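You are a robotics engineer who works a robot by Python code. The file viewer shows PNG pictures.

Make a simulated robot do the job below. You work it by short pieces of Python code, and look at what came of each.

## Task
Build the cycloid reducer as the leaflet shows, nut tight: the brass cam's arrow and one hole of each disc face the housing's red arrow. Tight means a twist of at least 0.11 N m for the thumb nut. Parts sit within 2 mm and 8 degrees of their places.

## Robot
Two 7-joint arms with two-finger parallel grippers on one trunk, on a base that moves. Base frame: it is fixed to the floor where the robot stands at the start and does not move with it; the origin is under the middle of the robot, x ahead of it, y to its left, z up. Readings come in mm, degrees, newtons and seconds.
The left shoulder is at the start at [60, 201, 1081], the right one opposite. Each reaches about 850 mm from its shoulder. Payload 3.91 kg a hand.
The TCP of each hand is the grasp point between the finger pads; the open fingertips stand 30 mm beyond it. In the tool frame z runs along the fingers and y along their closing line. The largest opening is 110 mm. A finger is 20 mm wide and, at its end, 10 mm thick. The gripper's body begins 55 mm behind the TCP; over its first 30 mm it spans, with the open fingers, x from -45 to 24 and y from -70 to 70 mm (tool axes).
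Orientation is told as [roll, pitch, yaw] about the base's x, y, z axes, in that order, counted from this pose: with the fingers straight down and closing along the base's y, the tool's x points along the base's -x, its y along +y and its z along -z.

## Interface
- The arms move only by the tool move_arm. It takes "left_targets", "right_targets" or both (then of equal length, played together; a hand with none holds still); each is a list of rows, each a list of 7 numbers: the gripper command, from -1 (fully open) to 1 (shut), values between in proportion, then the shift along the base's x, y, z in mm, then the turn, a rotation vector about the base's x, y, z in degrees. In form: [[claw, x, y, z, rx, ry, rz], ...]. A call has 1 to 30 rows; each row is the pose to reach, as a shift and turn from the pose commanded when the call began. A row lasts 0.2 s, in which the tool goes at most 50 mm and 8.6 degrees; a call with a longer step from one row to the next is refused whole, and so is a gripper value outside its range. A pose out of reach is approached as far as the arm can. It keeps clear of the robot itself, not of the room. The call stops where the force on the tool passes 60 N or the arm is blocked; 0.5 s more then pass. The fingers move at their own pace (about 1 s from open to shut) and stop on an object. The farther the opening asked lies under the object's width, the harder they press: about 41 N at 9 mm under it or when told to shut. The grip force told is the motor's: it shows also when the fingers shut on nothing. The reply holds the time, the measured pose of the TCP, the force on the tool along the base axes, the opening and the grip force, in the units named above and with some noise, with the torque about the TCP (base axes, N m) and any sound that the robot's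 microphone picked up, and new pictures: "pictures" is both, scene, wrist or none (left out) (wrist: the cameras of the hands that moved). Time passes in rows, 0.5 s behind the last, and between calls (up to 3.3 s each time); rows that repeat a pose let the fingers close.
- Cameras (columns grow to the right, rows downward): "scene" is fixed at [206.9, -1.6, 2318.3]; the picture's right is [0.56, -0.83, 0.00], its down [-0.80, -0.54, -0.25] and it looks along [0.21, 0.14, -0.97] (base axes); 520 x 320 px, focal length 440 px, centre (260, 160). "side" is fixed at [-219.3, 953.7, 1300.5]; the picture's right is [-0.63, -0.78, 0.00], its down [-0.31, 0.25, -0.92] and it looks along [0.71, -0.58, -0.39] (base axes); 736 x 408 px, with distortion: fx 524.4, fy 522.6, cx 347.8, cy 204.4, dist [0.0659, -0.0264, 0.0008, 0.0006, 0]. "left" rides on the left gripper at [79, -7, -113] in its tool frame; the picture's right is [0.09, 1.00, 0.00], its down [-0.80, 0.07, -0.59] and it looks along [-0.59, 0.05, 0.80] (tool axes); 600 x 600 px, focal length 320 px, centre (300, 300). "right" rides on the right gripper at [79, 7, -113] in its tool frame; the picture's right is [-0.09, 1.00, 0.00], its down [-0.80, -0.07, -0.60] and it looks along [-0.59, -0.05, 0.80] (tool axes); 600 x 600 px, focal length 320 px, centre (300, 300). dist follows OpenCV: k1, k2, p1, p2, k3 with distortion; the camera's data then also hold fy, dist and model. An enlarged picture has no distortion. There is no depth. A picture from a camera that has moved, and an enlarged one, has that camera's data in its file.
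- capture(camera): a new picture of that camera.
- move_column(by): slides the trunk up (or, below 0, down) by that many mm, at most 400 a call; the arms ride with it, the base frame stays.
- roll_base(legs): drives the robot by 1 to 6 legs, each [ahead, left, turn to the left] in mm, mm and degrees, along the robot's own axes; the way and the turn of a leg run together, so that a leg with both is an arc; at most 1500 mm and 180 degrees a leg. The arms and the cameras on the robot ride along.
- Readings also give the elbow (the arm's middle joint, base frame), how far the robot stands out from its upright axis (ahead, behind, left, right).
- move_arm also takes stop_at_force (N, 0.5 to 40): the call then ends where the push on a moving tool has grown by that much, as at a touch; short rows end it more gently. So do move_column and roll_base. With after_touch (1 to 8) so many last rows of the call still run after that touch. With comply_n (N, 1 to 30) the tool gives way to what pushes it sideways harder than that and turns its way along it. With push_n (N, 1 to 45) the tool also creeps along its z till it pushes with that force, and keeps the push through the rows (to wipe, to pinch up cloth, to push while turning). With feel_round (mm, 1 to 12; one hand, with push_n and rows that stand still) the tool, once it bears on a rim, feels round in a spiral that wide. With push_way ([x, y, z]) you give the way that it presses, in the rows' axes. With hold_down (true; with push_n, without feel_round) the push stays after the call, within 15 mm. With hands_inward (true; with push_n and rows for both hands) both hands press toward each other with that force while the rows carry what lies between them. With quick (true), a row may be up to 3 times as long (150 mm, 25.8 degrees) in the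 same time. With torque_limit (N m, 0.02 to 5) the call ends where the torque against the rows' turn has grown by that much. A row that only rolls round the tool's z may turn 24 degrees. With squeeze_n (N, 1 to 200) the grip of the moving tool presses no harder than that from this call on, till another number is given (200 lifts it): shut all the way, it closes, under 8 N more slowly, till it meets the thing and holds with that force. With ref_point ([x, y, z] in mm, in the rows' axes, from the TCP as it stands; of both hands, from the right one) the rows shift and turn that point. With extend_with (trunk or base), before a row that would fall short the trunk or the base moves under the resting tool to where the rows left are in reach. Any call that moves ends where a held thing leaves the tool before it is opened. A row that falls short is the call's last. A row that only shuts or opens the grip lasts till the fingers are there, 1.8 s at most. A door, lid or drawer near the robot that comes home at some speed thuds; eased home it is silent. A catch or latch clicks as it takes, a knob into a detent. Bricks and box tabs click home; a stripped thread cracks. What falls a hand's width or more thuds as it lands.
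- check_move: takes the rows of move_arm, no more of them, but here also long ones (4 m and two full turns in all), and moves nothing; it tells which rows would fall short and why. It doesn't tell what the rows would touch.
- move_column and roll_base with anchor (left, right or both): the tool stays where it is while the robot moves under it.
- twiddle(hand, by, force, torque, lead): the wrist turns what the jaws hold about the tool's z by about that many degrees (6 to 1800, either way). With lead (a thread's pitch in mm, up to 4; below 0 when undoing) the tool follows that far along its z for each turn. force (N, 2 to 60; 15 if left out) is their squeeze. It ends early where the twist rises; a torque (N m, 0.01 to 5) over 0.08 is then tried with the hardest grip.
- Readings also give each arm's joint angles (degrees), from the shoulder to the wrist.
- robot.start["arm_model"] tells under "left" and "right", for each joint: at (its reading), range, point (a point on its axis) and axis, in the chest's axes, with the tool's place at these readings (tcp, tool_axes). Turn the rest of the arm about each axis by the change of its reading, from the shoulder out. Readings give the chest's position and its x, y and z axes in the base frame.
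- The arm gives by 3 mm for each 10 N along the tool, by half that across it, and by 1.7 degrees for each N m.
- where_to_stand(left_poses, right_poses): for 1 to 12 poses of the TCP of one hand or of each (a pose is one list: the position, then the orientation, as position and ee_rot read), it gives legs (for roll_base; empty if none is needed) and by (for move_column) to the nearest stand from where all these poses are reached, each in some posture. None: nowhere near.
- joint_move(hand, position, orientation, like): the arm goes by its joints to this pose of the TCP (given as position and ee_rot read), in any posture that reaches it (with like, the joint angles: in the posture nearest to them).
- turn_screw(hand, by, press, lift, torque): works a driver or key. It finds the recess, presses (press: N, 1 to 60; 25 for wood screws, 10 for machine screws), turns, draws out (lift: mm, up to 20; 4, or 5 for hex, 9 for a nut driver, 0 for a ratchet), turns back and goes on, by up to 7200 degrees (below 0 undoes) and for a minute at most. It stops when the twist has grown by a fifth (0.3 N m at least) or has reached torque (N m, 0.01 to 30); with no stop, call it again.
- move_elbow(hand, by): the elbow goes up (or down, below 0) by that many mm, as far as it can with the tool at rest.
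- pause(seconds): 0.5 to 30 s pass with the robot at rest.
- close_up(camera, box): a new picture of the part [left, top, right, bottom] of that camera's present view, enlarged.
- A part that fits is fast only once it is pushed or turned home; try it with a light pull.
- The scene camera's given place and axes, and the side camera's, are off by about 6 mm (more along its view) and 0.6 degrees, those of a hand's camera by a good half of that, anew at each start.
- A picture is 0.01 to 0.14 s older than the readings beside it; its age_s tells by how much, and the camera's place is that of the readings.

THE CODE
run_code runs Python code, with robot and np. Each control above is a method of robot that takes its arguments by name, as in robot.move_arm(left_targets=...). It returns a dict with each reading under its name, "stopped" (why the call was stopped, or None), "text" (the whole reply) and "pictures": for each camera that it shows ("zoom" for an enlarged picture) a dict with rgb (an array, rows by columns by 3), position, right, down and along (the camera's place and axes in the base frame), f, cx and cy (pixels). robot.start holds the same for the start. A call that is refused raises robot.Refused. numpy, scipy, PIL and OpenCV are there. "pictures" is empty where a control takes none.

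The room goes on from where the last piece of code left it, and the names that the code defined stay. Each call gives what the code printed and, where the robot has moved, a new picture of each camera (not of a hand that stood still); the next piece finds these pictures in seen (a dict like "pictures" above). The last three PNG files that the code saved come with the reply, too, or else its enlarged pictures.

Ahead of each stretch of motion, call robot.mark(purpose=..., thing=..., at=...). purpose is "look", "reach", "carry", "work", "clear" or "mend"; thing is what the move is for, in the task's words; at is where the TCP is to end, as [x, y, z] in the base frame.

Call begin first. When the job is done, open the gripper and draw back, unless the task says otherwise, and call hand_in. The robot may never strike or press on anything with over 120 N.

Request:
begin()

```text
The code runs in /workdir/runs/start0.
t: 0.0
left_position: [241.5, 542.1, 1082.2]
left_ee_rot: [0.0, 0.1, 0.0]
left_wrist_force: [-0.3, -1.0, 0.2]
left_wrist_torque: [0.01, 0.02, -0.02]
left_opening: 110.1
left_gripper_force: 0.0
left_joint angles: [43.5, -0.7, -10.3, 95.7, -12.6, 69.0, -51.0]
left_elbow: [55.2, 314.1, 1400.7]
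right_position: [376.0, -30.9, 1133.0]
right_ee_rot: [-0.1, 0.1, 0.0]
right_wrist_force: [-1.1, -0.7, 1.0]
right_wrist_torque: [0.0, 0.0, 0.01]
right_opening: 109.9
right_gripper_force: 0.1
right_joint angles: [-40.9, 20.4, -3.5, 94.7, -14.9, 77.9, 42.3]
right_elbow: [148.1, -237.5, 1406.1]
trunk travel left (down, up): [-525.0, 65.0]
robot x, y, heading: [-1.9, 3.1, 0.2]
stands out: [429.0, 287.0, 612.0, 305.0]
chest position: [2.2, 0.9, 1080.8]
chest axes: [[1.0, 0.0, -0.0011], [0.0, 1.0, -0.001], [0.0011, 0.001, 1.0]]
at 0 s; pictures: scene, right, left, side
```

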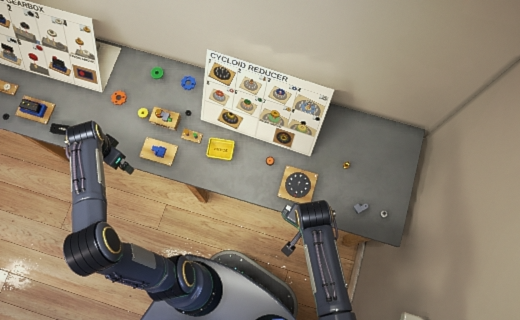

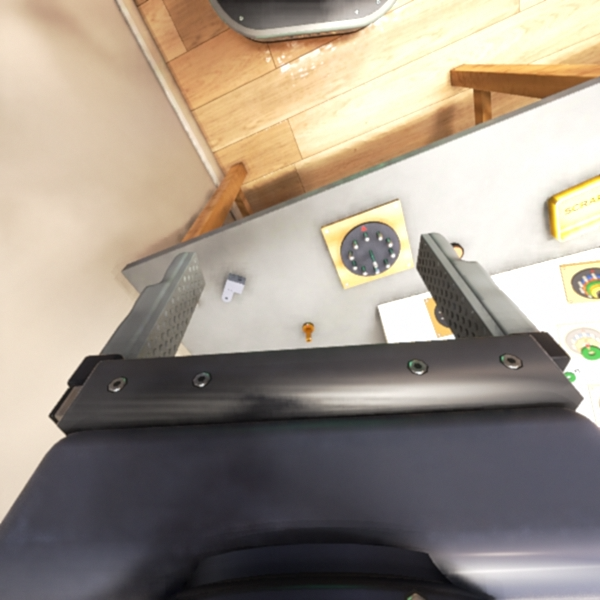

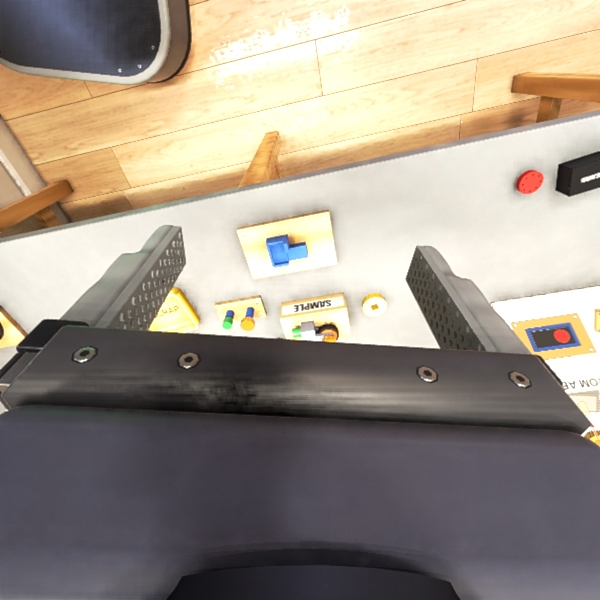

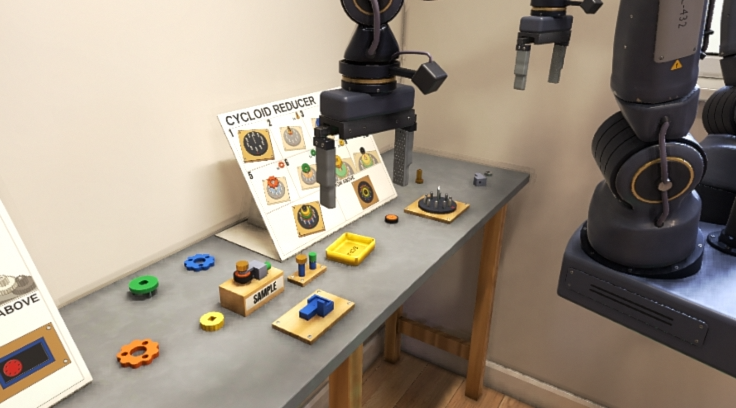

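```python
from PIL import Image
print(robot.start.keys())
def save(p,name):
    Image.fromarray(np.asarray(p['rgb']).astype('uint8')).save(name)
r=robot.close_up(camera='scene',box=[195,45,345,160]); save(r['pictures']['zoom'],'a.png'); print(r['text'])
r=robot.close_up(camera='side',box=[215,85,405,265]); save(r['pictures']['zoom'],'b.png')
r=robot.close_up(camera='scene',box=[95,55,245,175]); save(r['pictures']['zoom'],'c.png')
print({k:v for k,v in r['pictures']['zoom'].items() if k!='rgb'}, r['pictures']['zoom']['rgb'].shape)
```

```text
dict_keys(['stopped', 'text', 't', 'left_position', 'left_ee_rot', 'left_wrist_force', 'left_wrist_torque', 'left_opening', 'left_gripper_force', 'left_joint angles', 'left_elbow', 'right_position', 'right_ee_rot', 'right_wrist_force', 'right_wrist_torque', 'right_opening', 'right_gripper_force', 'right_joint angles', 'right_elbow', 'trunk travel left (down, up)', 'robot x, y, heading', 'stands out', 'chest position', 'chest axes', 'pictures', 'arm_model'])
2.78 times; it has an f, cx and cy of its own
{'position': array([ 2.0690e+02, -1.6000e+00,  2.3183e+03]), 'right': array([ 0.5563, -0.831 ,  0.    ]), 'down': array([-0.8041, -0.5383, -0.2522]), 'along': array([ 0.2096,  0.1403, -0.9677]), 'f': 1172.3, 'cx': 500.0, 'cy': 280.0, 'age_s': 0.049} (320, 520, 3)
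at 0 s; pictures: a.png, b.png, c.png
```

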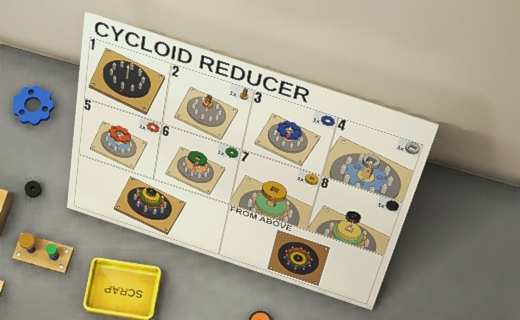

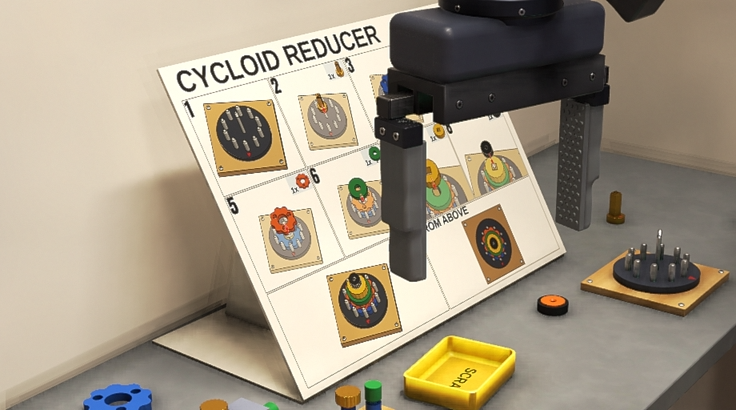

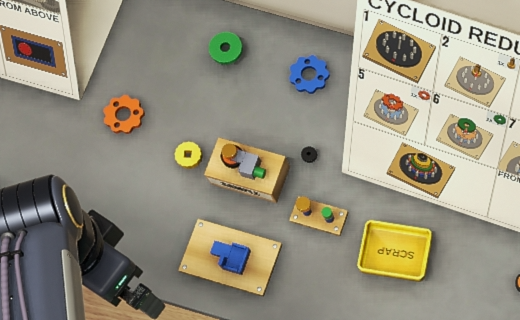

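```python
def cu(cam,box,name=None,up=1):
    r=robot.close_up(camera=cam,box=box); p=r['pictures']['zoom']
    if name:
        im=Image.fromarray(np.asarray(p['rgb']).astype('uint8'))
        if up!=1: im=im.resize((int(im.width*up),int(im.height*up)),Image.BICUBIC)
        im.save(name)
    return p
cu('scene',[200,58,275,108],'a.png',2);
cu('scene',[260,70,335,120],'b.png',2);
cu('scene',[250,100,325,150],'c.png',2);
```

```text
at 0 s; pictures: a.png, b.png, c.png
```

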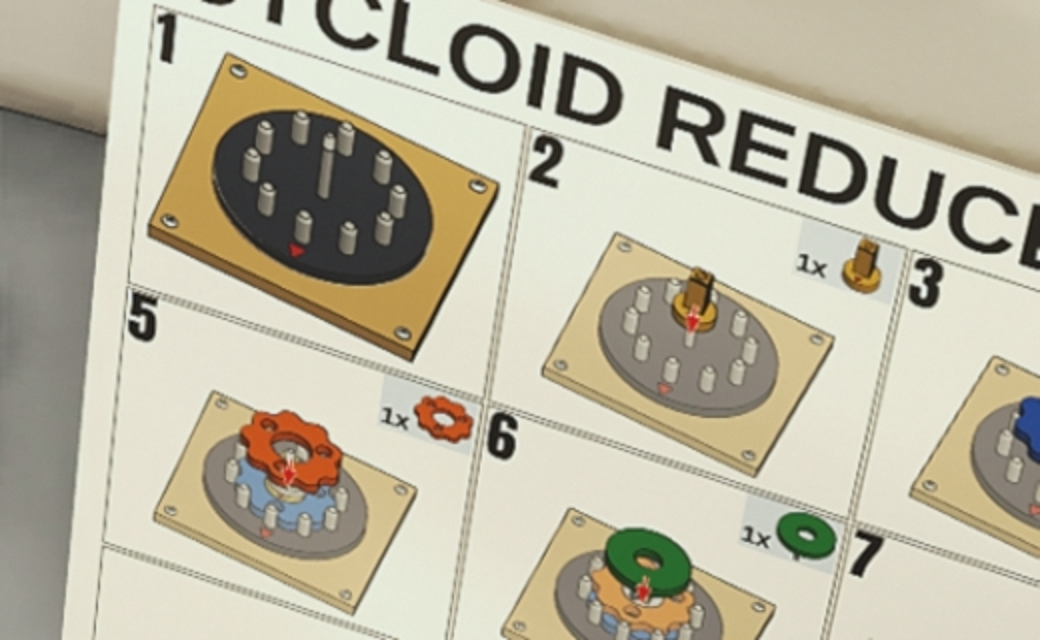

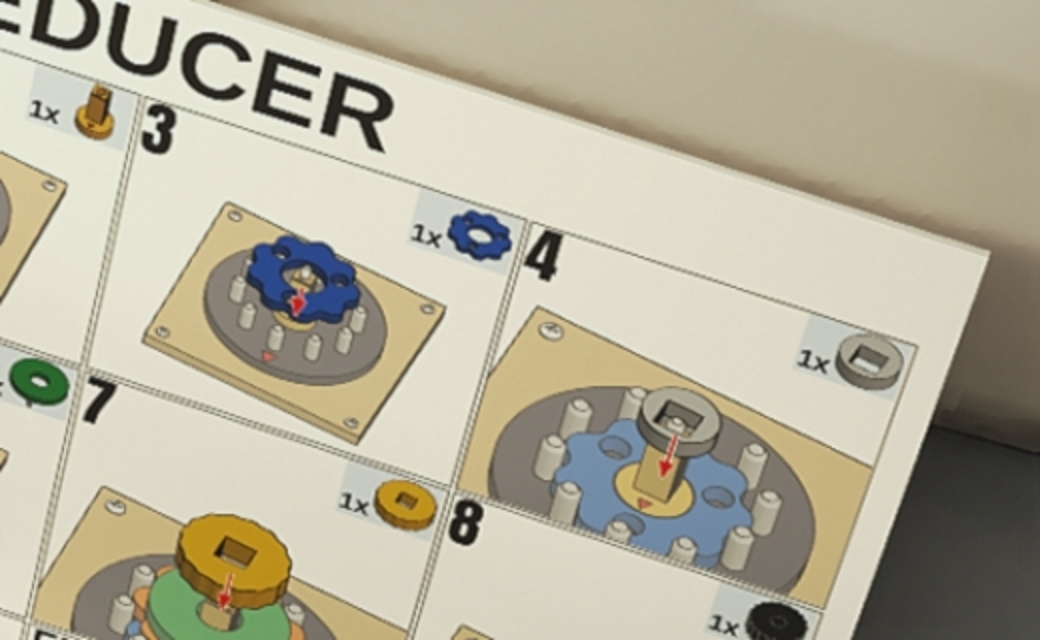

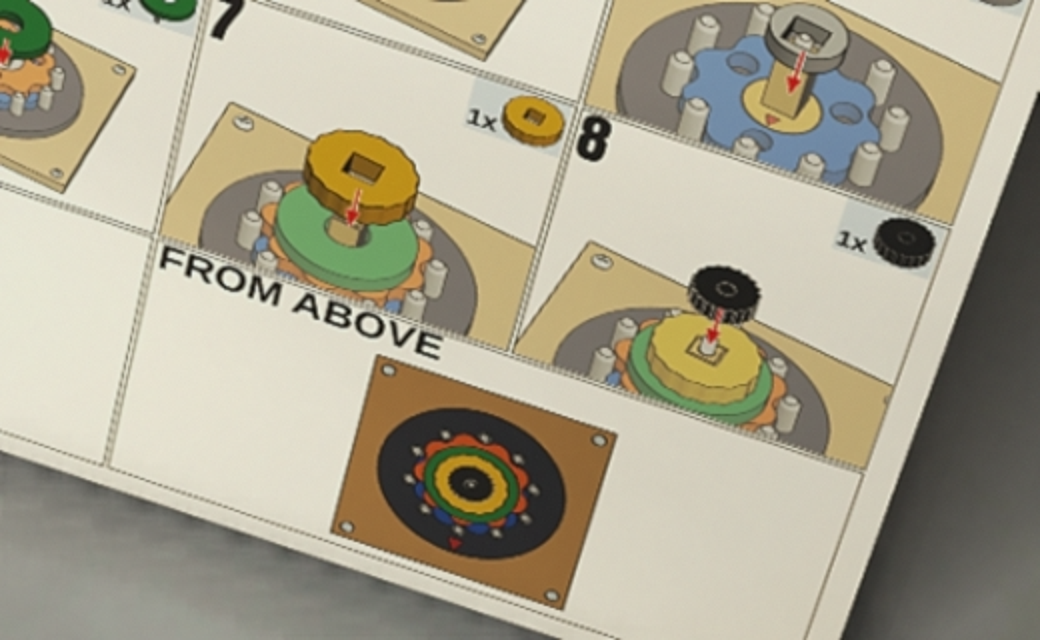

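```python
cu('scene',[255,145,405,240],'a.png',2);
cu('side',[370,150,520,235],'b.png',1.5);
cu('scene',[0,0,130,140],'c.png',2);
```

```text
at 0 s; pictures: a.png, b.png, c.png
```

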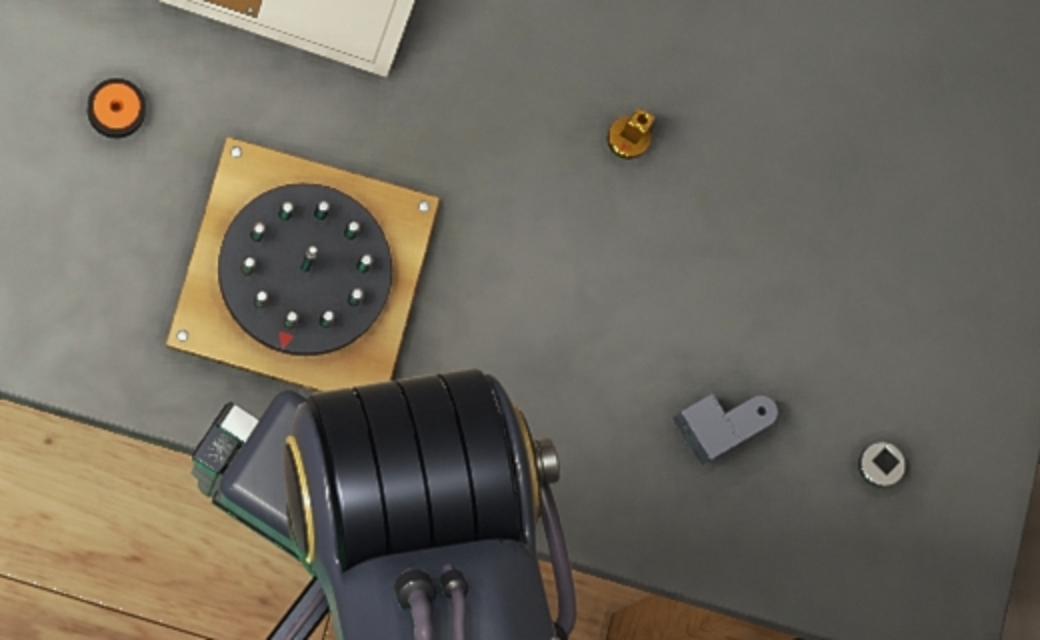

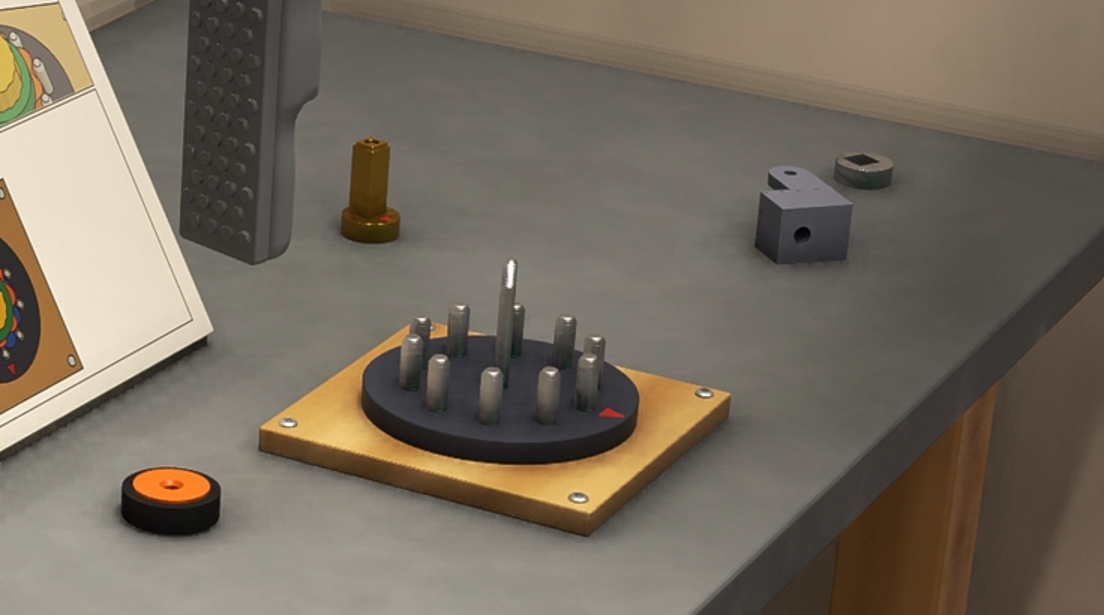

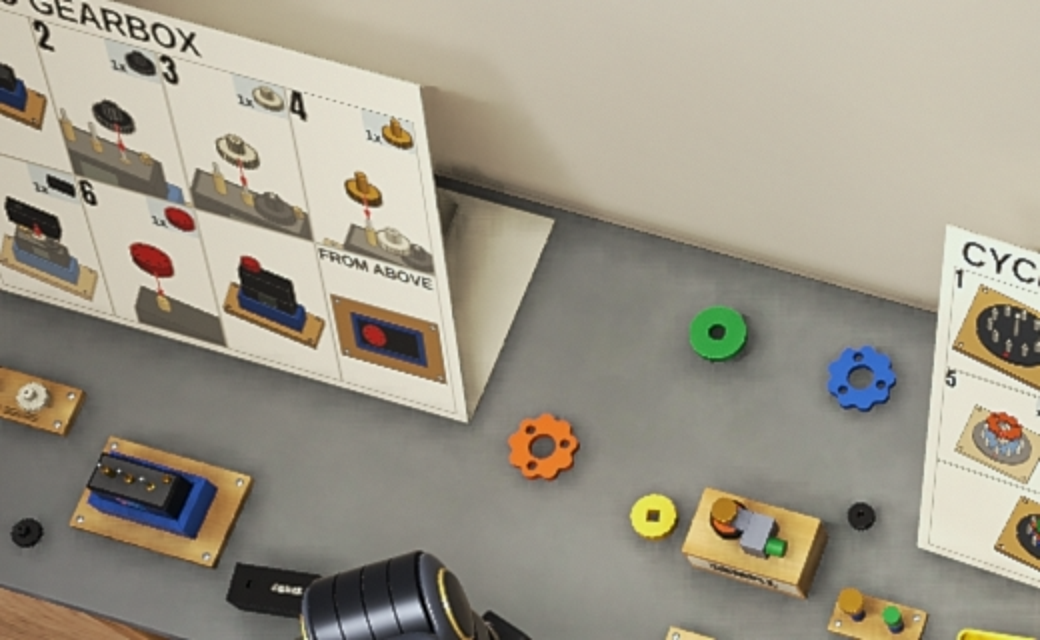

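```python
import cv2
Z={}
def zc(cam,u,v,w=None):
    W,H=(520,320) if cam=='scene' else ((736,408) if cam=='side' else (600,600))
    w=w or W/6; h=w*H/W
    return cu(cam,[u-w/2,v-h/2,u+w/2,v+h/2])
def sv(p,name,up=1):
    im=Image.fromarray(np.asarray(p['rgb']).astype('uint8'))
    if up!=1: im=im.resize((int(im.width*up),int(im.height*up)),Image.BICUBIC)
    im.save(name)
Z['s_house']=zc('scene',298,184); sv(Z['s_house'],'a.png',2)
Z['d_house']=zc('side',437,203); sv(Z['d_house'],'b.png',1.5)
Z['s_cam']=zc('scene',365,188); sv(Z['s_cam'],'c.png',2)
for k in Z: print(k,{kk:v for kk,v in Z[k].items() if kk!='rgb'})
print({k:{kk:v for kk,v in p.items() if kk!='rgb'} for k,p in robot.start['pictures'].items()})
print(robot.start['arm_model'])
```

```text
s_house {'position': array([ 2.0690e+02, -1.6000e+00,  2.3183e+03]), 'right': array([ 0.5563, -0.831 ,  0.    ]), 'down': array([-0.8041, -0.5383, -0.2522]), 'along': array([ 0.2096,  0.1403, -0.9677]), 'f': 2634.3, 'cx': 32.3, 'cy': 16.2, 'age_s': 0.049}
d_house {'position': array([-219.3,  953.7, 1300.5]), 'right': array([-0.632, -0.775,  0.   ]), 'down': array([-0.306 ,  0.2495, -0.9188]), 'along': array([ 0.712 , -0.5806, -0.3948]), 'f': 3149.8, 'cx': -165.5, 'cy': 213.1, 'age_s': 0.094}
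s_cam {'position': array([ 2.0690e+02, -1.6000e+00,  2.3183e+03]), 'right': array([ 0.5563, -0.831 ,  0.    ]), 'down': array([-0.8041, -0.5383, -0.2522]), 'along': array([ 0.2096,  0.1403, -0.9677]), 'f': 2634.3, 'cx': -369.2, 'cy': -7.8, 'age_s': 0.049}
{'scene': {'position': array([ 2.0690e+02, -1.6000e+00,  2.3183e+03]), 'right': array([ 0.5563, -0.831 ,  0.    ]), 'down': array([-0.8041, -0.5383, -0.2522]), 'along': array([ 0.2096,  0.1403, -0.9677]), 'f': 439.6, 'cx': 260.0, 'cy': 160.0, 'age_s': 0.049}, 'right': {'position': array([ 297.3,  -24.7, 1246.7]), 'right': array([ 8.91e-02,  9.96e-01, -4.00e-04]), 'down': array([ 0.8009, -0.0714,  0.5945]), 'along': array([ 0.5922, -0.0533, -0.8041]), 'f': 320.0, 'cx': 300.0, 'cy': 300.0, 'age_s': 0.048}, 'left': {'position': array([ 160.9,  535.7, 1194.4]), 'right': array([-0.0893,  0.996 , -0.0011]), 'down': array([0.8009, 0.0723, 0.5944]), 'along': array([ 0.5921,  0.0522, -0.8042]), 'f': 320.0, 'cx': 300.0, 'cy': 300.0, 'age_s': 0.047}, 'side': {'position': array([-219.3,  953.7, 1300.5]), 'right': array([-0.632, -0.775,  0.   ]), 'down': array([-0.306 ,  0.2495, -0.9188]), 'along': array([ 0.712 , -0.5806, -0.3948]), 'f': 524.4, 'cx': 347.8, 'cy': 204.4, 'fy': 522.6, 'dist': array([ 0.0659, -0.0264,  0.0008,  0.0006,  0.    ]), 'model': 'radial', 'age_s': 0.094}}
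{'left': {'at': [43.53, -0.67, -10.33, 95.65, -12.65, 69.04, -50.99], 'range': [[-129.0, 129.0], [-84.0, 118.0], [-147.0, 147.0], [2.0, 152.0], [-164.0, 164.0], [-115.0, 115.0], [-172.0, 172.0]], 'point': [[59.0, 145.3, -150.8], [58.9, 200.4, 0.5], [57.9, 234.3, 96.0], [55.6, 313.4, 319.0], [114.4, 385.9, 283.4], [239.1, 539.9, 207.9], [239.2, 540.0, 137.9]], 'axis': [[-0.001, 0.342, 0.9397], [-0.6885, 0.6813, -0.2487], [0.0095, -0.3344, -0.9424], [-0.8073, 0.5535, -0.2046], [-0.5881, -0.7261, 0.3562], [-0.7771, 0.6294, 0.0], [-0.001, -0.0012, 1.0]], 'slides': [False, False, False, False, False, False, False], 'tcp': [239.3, 540.2, 2.9], 'tool_axes': [[-1.0, -0.0001, -0.001], [-0.0001, 1.0, 0.0012], [0.001, 0.0012, -1.0]]}, 'right': {'at': [-40.92, 20.37, -3.49, 94.7, -14.92, 77.87, 42.35], 'range': [[-129.0, 129.0], [-84.0, 118.0], [-147.0, 147.0], [2.0, 152.0], [-164.0, 164.0], [-115.0, 115.0], [-172.0, 172.0]], 'point': [[59.0, -147.1, -151.0], [58.9, -202.4, 0.1], [85.4, -213.4, 97.3], [147.4, -239.0, 324.2], [219.6, -173.3, 303.4], [373.0, -33.6, 259.1], [373.1, -33.5, 189.1]], 'axis': [[0.001, 0.3438, -0.9391], [-0.6553, 0.7096, 0.2591], [0.262, -0.1083, 0.959], [-0.6109, 0.7507, 0.2516], [0.7232, 0.6584, -0.2087], [-0.6733, 0.7394, -0.0001], [0.0012, 0.0009, -1.0]], 'slides': [False, False, False, False, False, False, False], 'tcp': [373.3, -33.4, 54.1], 'tool_axes': [[-1.0, 0.0005, -0.0012], [0.0005, 1.0, 0.0009], [0.0012, 0.0009, -1.0]]}}
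at 0 s; pictures: a.png, b.png, c.png
```

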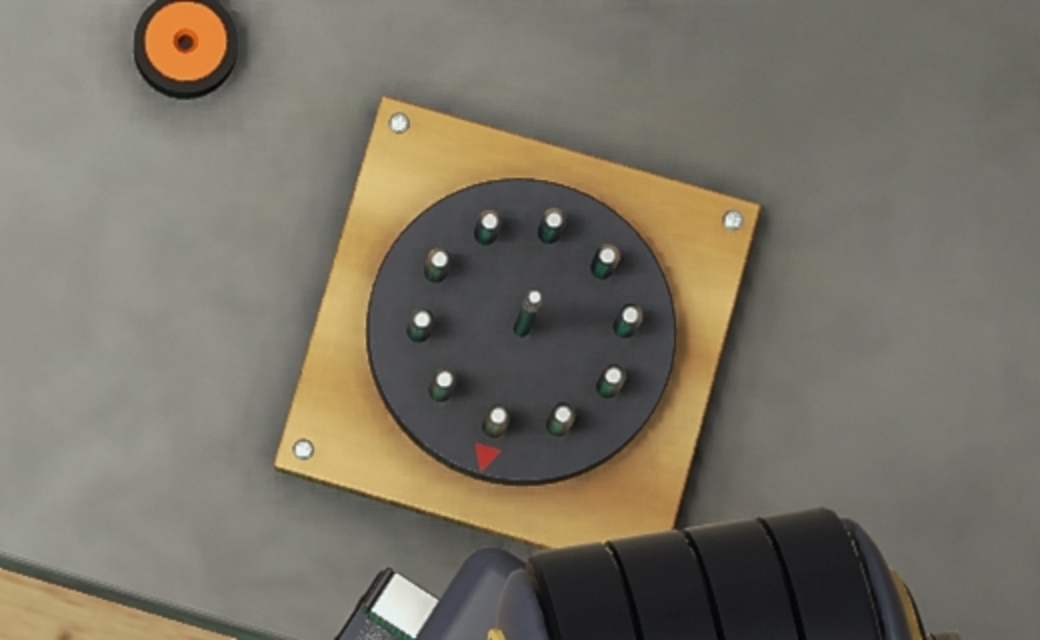

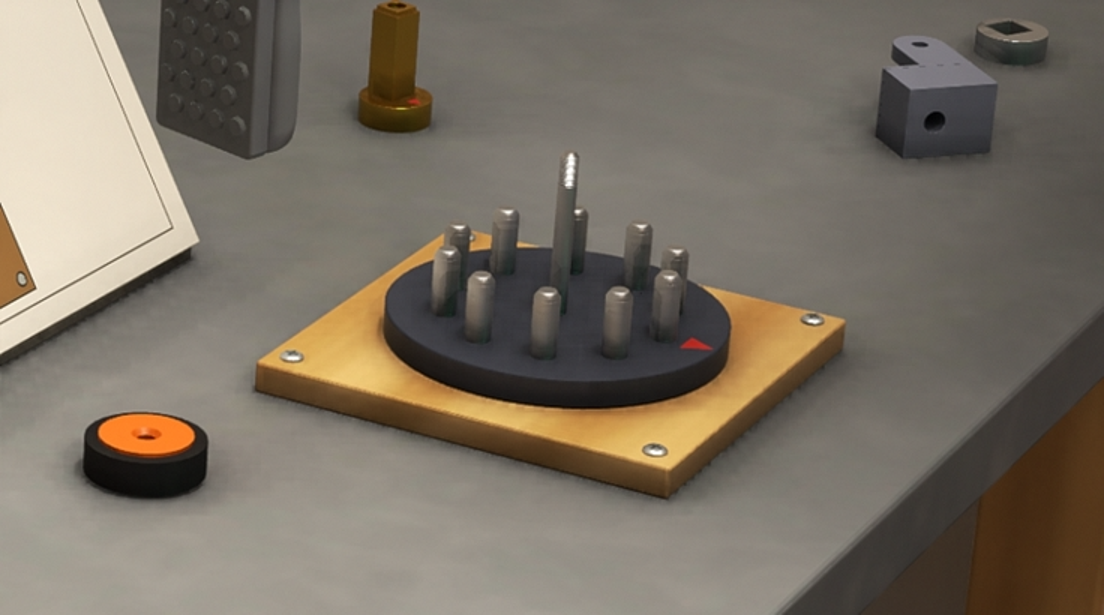

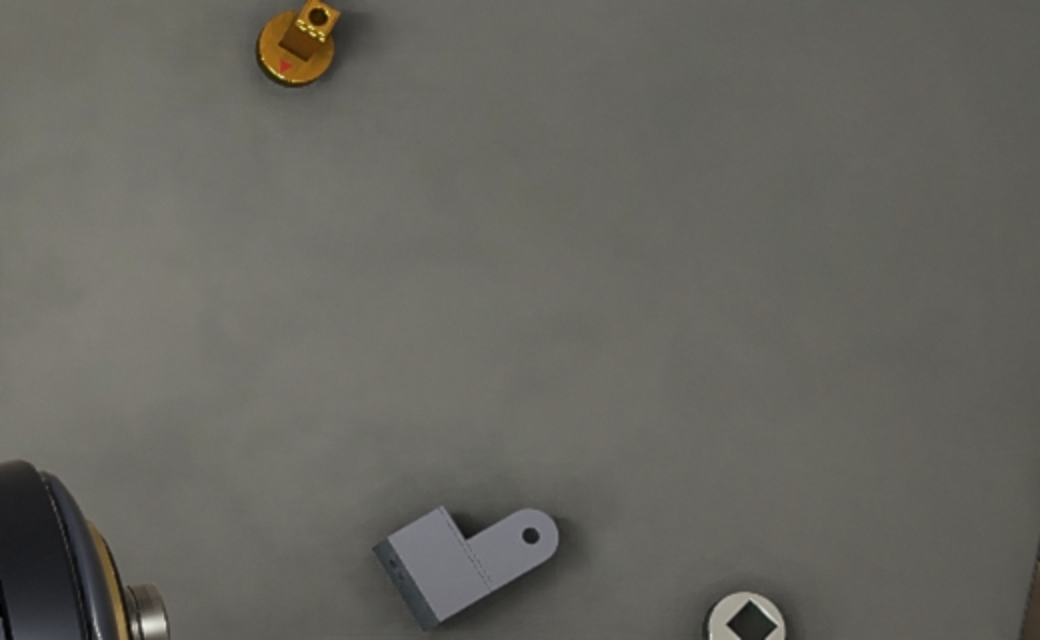

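```python
def ray(p,u,v):
    d=np.array(p['along'])+np.array(p['right'])*(u-p['cx'])/p['f']+np.array(p['down'])*(v-p['cy'])/p.get('fy',p['f'])
    return np.array(p['position'],float), d/np.linalg.norm(d)
def onz(p,u,v,z):
    o,d=ray(p,u,v); return o+d*(z-o[2])/d[2]
def proj(p,X):
    X=np.asarray(X,float); d=X-np.array(p['position'])
    zz=d@np.array(p['along'])
    return np.stack([p['cx']+p['f']*(d@np.array(p['right']))/zz, p['cy']+p.get('fy',p['f'])*(d@np.array(p['down']))/zz],-1)
def tri(*obs):
    A=np.zeros((3,3));b=np.zeros(3);rs=[]
    for p,u,v in obs:
        o,d=ray(p,u,v);M=np.eye(3)-np.outer(d,d);A+=M;b+=M@o;rs.append((o,M))
    X=np.linalg.solve(A,b)
    return X,[round(float(np.linalg.norm(M@(X-o))),1) for o,M in rs]
np.set_printoptions(precision=2,suppress=True,linewidth=160)
s=Z['s_house'];d=Z['d_house']
for n,(a,b) in {'post top':((534,297),(570,155)),'arrow tip':((483,472),(712,349)),'screw FL':((303,449),(654,450)),'screw BL':((399,123),(292,356)),'orange wheel':((185,41),(146,434)),'pin0':((498,415),(668,274))}.items():
    print(n,tri((s,a[0]/2,a[1]/2),(d,b[0]/1.5,b[1]/1.5)))
print('cam top',tri((Z['s_cam'],318/2,16/2),(d,396/1.5,6/1.5)))
Z['s_cam']=zc('scene',347,165); Z['s_grey']=zc('scene',384,214)
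Z['s_blue']=zc('scene',175,80);Z['s_or']=zc('scene',135,105);Z['s_nut']=zc('scene',180,115)
def crop(p,u,v,w,up):
    im=Image.fromarray(np.asarray(p['rgb']).astype('uint8')).crop((u-w//2,v-w//2,u+w//2,v+w//2)); return im.resize((w*up,w*up),Image.BICUBIC)
def row(ims,name):
    W=sum(i.width for i in ims);H=max(i.height for i in ims);o=Image.new('RGB',(W,H));x=0
    for i in ims:o.paste(i,(x,0));x+=i.width
    o.save(name)
row([crop(Z['s_cam'],260,160,80,7),crop(Z['s_grey'],260,160,80,7)],'a.png')
sv(Z['s_blue'],'b.png',2);sv(Z['s_or'],'c.png',2)
```

```text
post top (array([536.23,  58.52, 851.86]), [2.5, 2.5])
arrow tip (array([494.74,  44.94, 806.73]), [2.9, 2.9])
screw FL (array([472.58,  92.5 , 799.58]), [2.9, 2.9])
screw BL (array([570.34, 122.6 , 800.39]), [3.1, 3.1])
orange wheel (array([555.73, 189.15, 802.2 ]), [3.4, 3.4])
pin0 (array([507.52,  49.7 , 825.06]), [2.8, 2.8])
cam top (array([696.07, -45.61, 826.02]), [2.5, 2.5])
at 0 s; pictures: a.png, b.png, c.png
```

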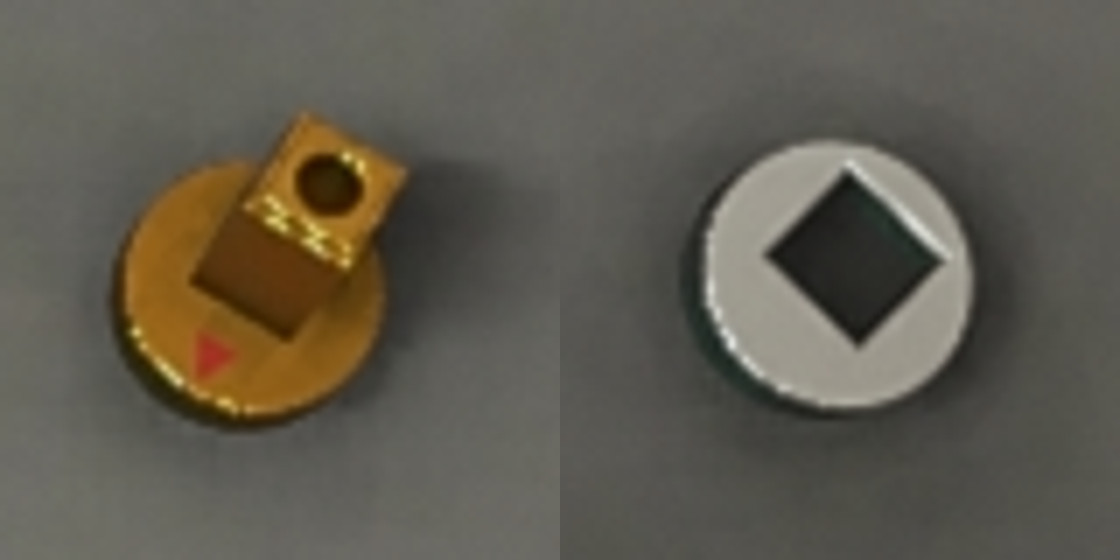

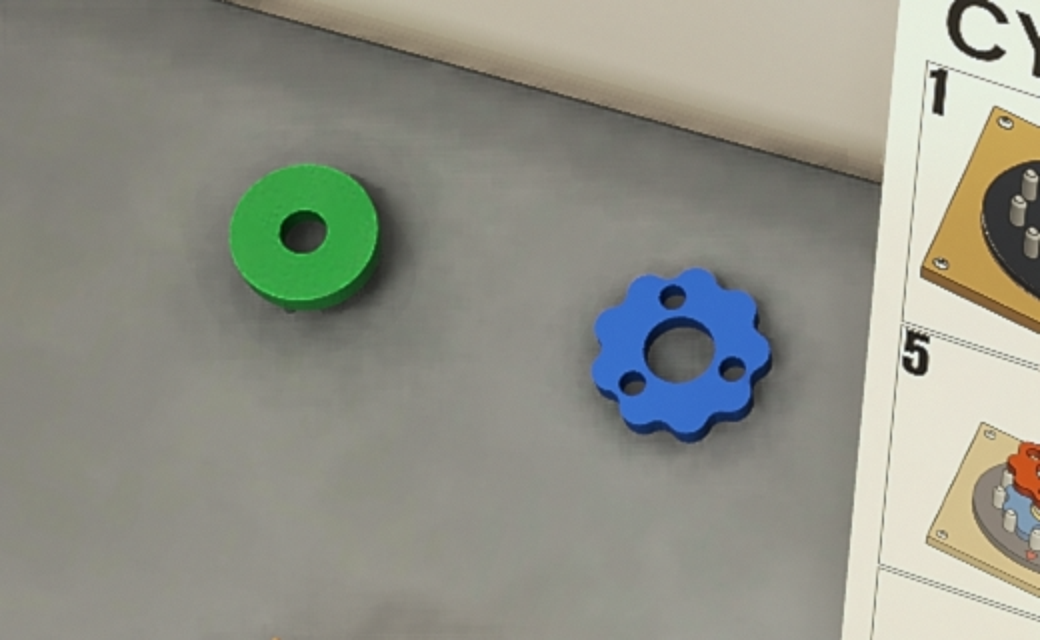

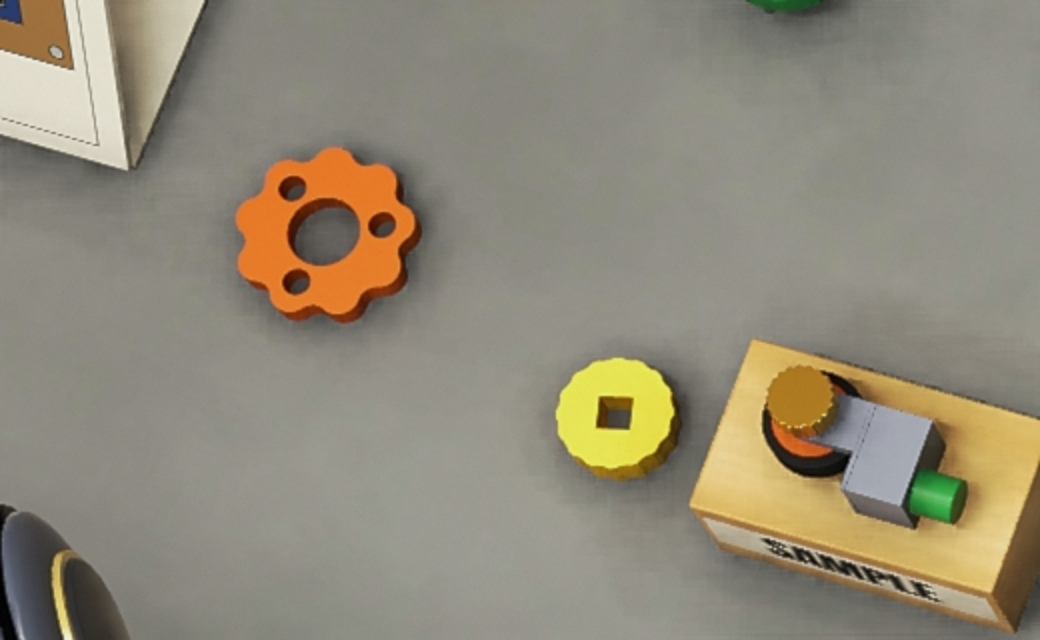

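```python
Z['d_green']=zc('side',170,277); sv(Z['d_green'],'a.png',1.5)
Z['d_or']=zc('side',175,338); sv(Z['d_or'],'b.png',1.5)
Z['d_nut']=zc('side',265,265); sv(Z['d_nut'],'c.png',1.5)
```

```text
at 0 s; pictures: a.png, b.png, c.png
```

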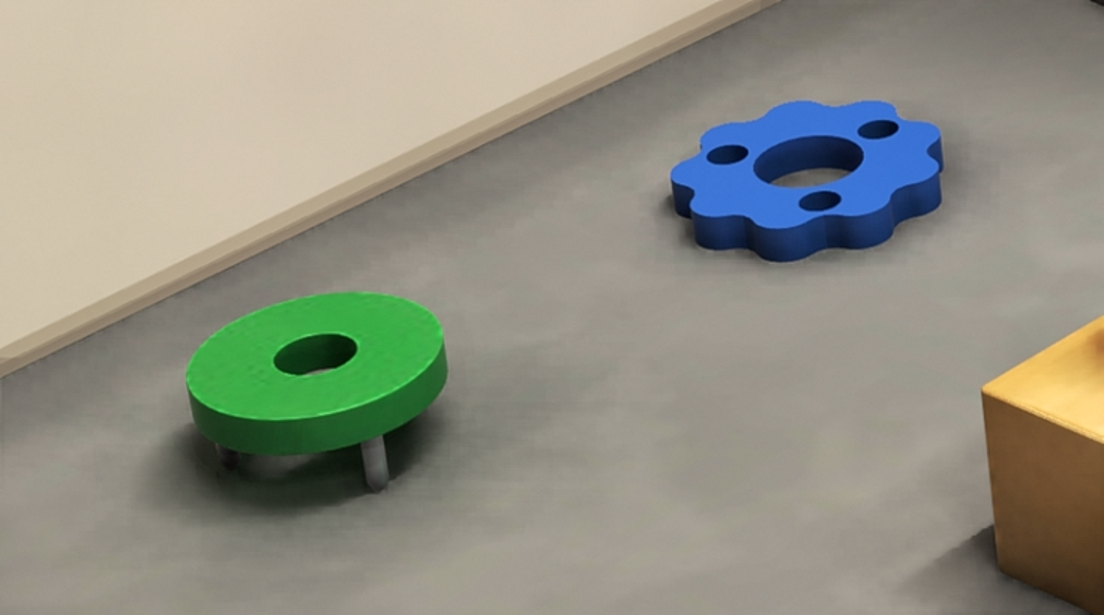

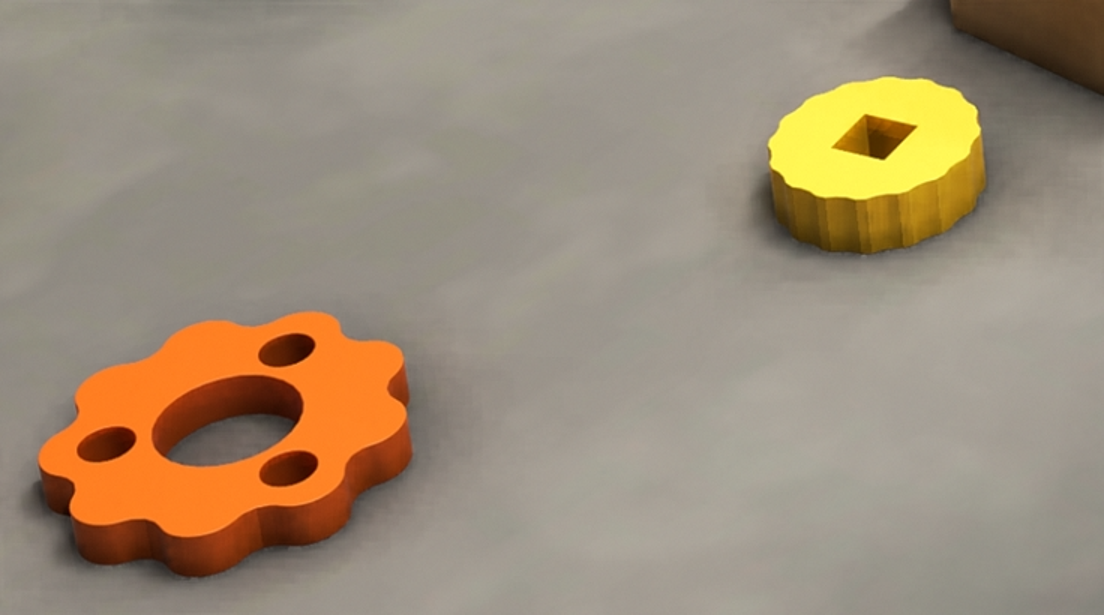

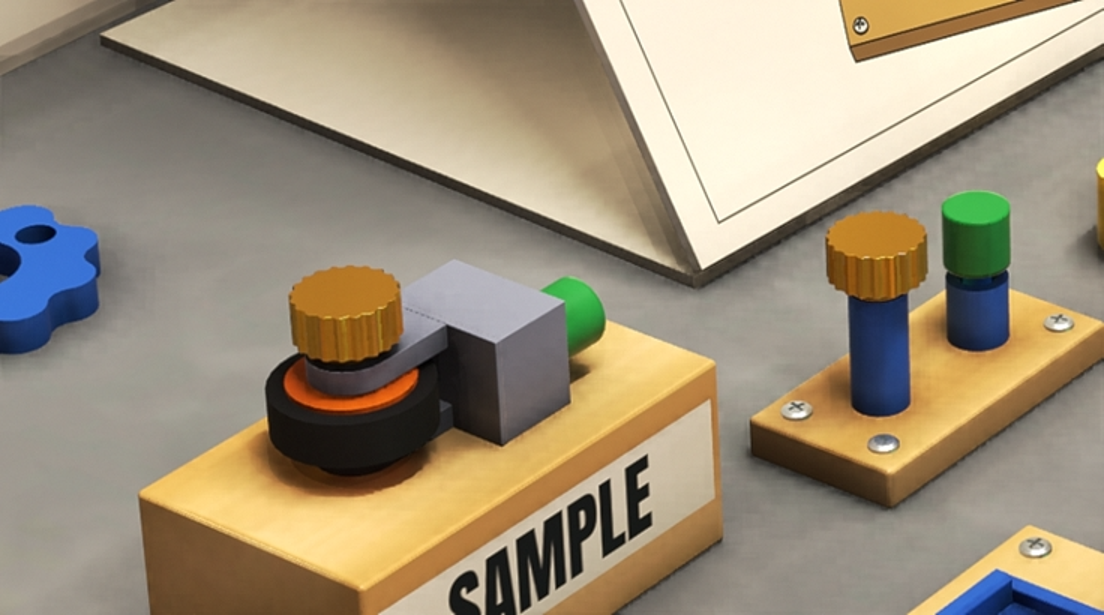

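```python
p=zc('scene',280,135); a=crop(p,280,170,150,6)
p=zc('scene',232,115); b=crop(p,260,165,150,6)
row([a,b],'a.png')
p=zc('scene',300,105); sv(p,'b.png',2)
p=zc('scene',184,113); row([crop(p,260,160,100,6)],'c.png')
```

```text
at 0 s; pictures: a.png, b.png, c.png
```

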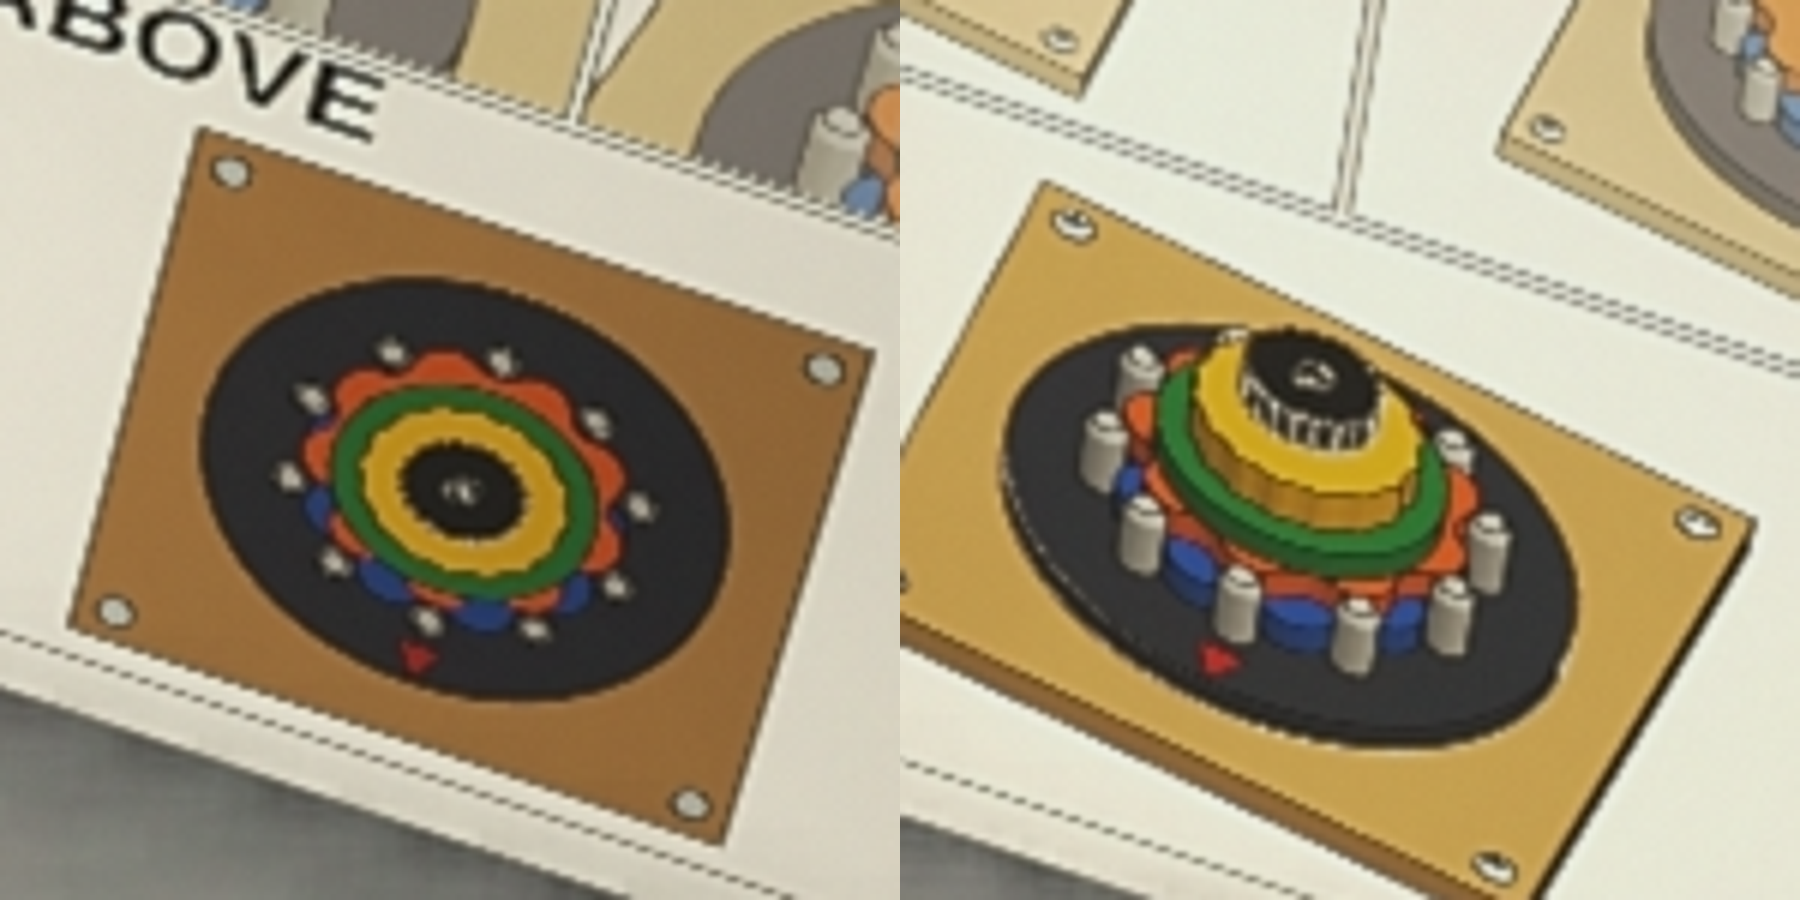

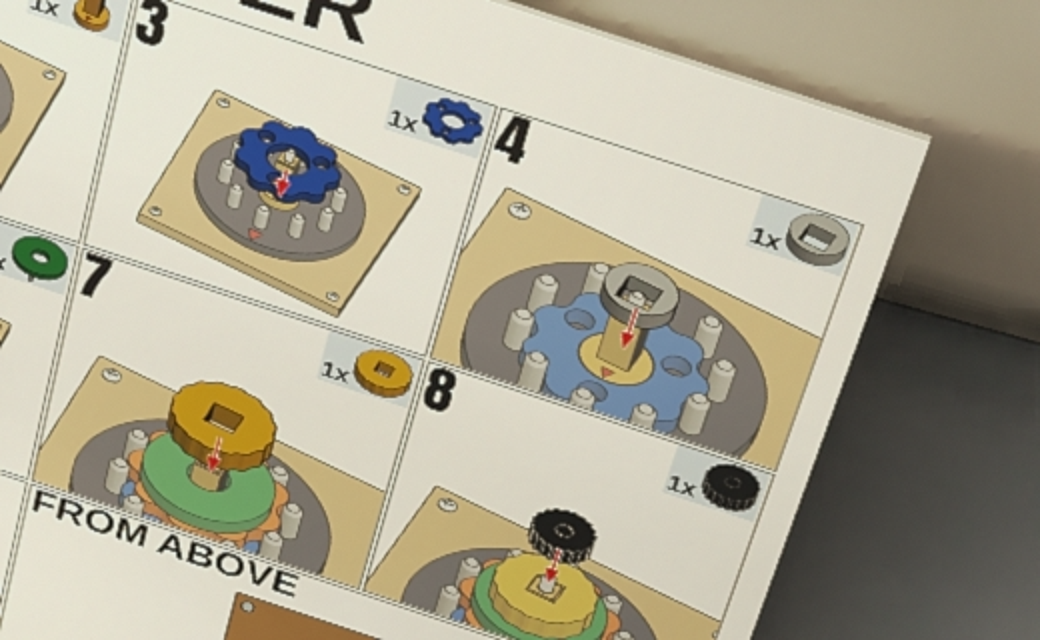

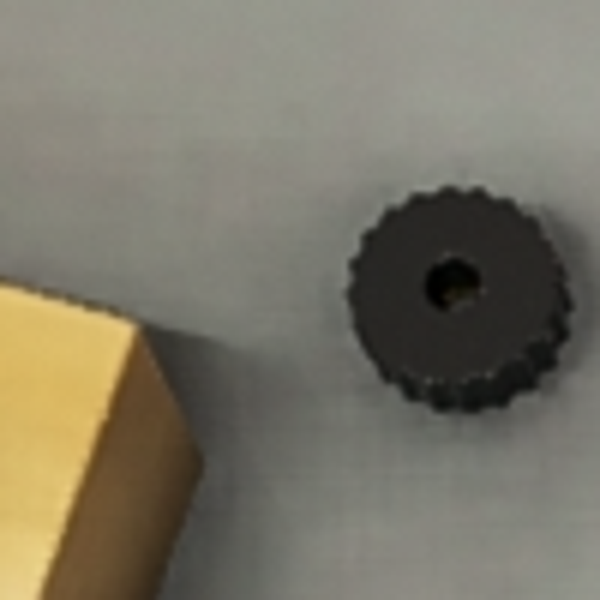

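```python
sb=Z['s_blue'];so=Z['s_or'];dg=Z['d_green'];do=Z['d_or']
def T(s,a,d,b): return tri((s,a[0]/2,a[1]/2),(d,b[0]/1.5,b[1]/1.5))
print('green',T(sb,(304,231),dg,(315,354)))
print('blue',T(sb,(680,350),dg,(809,161)))
print('blue h',T(sb,(672,296),dg,(727,154)),T(sb,(732,369),dg,(878,129)),T(sb,(632,383),dg,(819,201)))
print('orange',T(so,(324,231),do,(228,421)))
print('orange h',T(so,(292,188),do,(106,443)),T(so,(382,224),do,(287,349)),T(so,(296,281),do,(289,468)))
print('yellow',T(so,(615,413),do,(875,136)))
print('grey',tri((Z['s_grey'],220+(855-560)/7,120+258/7),(Z['d_house'],1013/1.5,27/1.5)))
print('plate corner top',T(Z['s_house'],(276,464),Z['d_house'],(668,470)))
X=T(Z['s_house'],(276,464),Z['d_house'],(668,470))[0]
for z in range(784,802,2): print(z,proj(Z['d_house'],[X[0],X[1],z])*1.5)
# hand cams at start
R0=robot.start['pictures']['right'];L0=robot.start['pictures']['left']
p=cu('right',[300,185,430,315],'a.png',1.5);Z['r0']=p
p=cu('right',[205,250,335,380],'b.png',1.5);Z['r1']=p
p=cu('left',[270,255,400,385],'c.png',1.5);Z['l0']=p
```

```text
green (array([601.83, 727.63, 817.43]), [6.2, 6.2])
blue (array([638.63, 612.04, 802.72]), [5.8, 5.8])
blue h (array([651.76, 624.67, 803.22]), [5.7, 5.7]) (array([642.39, 594.6 , 802.8 ]), [5.6, 5.6]) (array([621.29, 617.81, 802.8 ]), [5.7, 5.7])
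orange (array([446.32, 791.88, 802.19]), [6.3, 6.3])
orange h (array([451.99, 808.98, 802.9 ]), [6.6, 6.6]) (array([458.04, 778.1 , 802.61]), [6.2, 6.2]) (array([428.49, 788.51, 802.36]), [6.2, 6.2])
yellow (array([448.42, 678.2 , 805.27]), [5.7, 5.7])
grey (array([ 618.53, -245.25,  796.08]), [1.4, 1.4])
plate corner top (array([464.57,  96.6 , 798.19]), [2.7, 2.7])
784 [674.26 524.19]
786 [674.87 517.02]
788 [675.48 509.83]
790 [676.1  502.64]
792 [676.71 495.44]
794 [677.33 488.23]
796 [677.95 481.  ]
798 [678.57 473.77]
800 [679.19 466.53]
at 0 s; pictures: a.png, b.png, c.png
```

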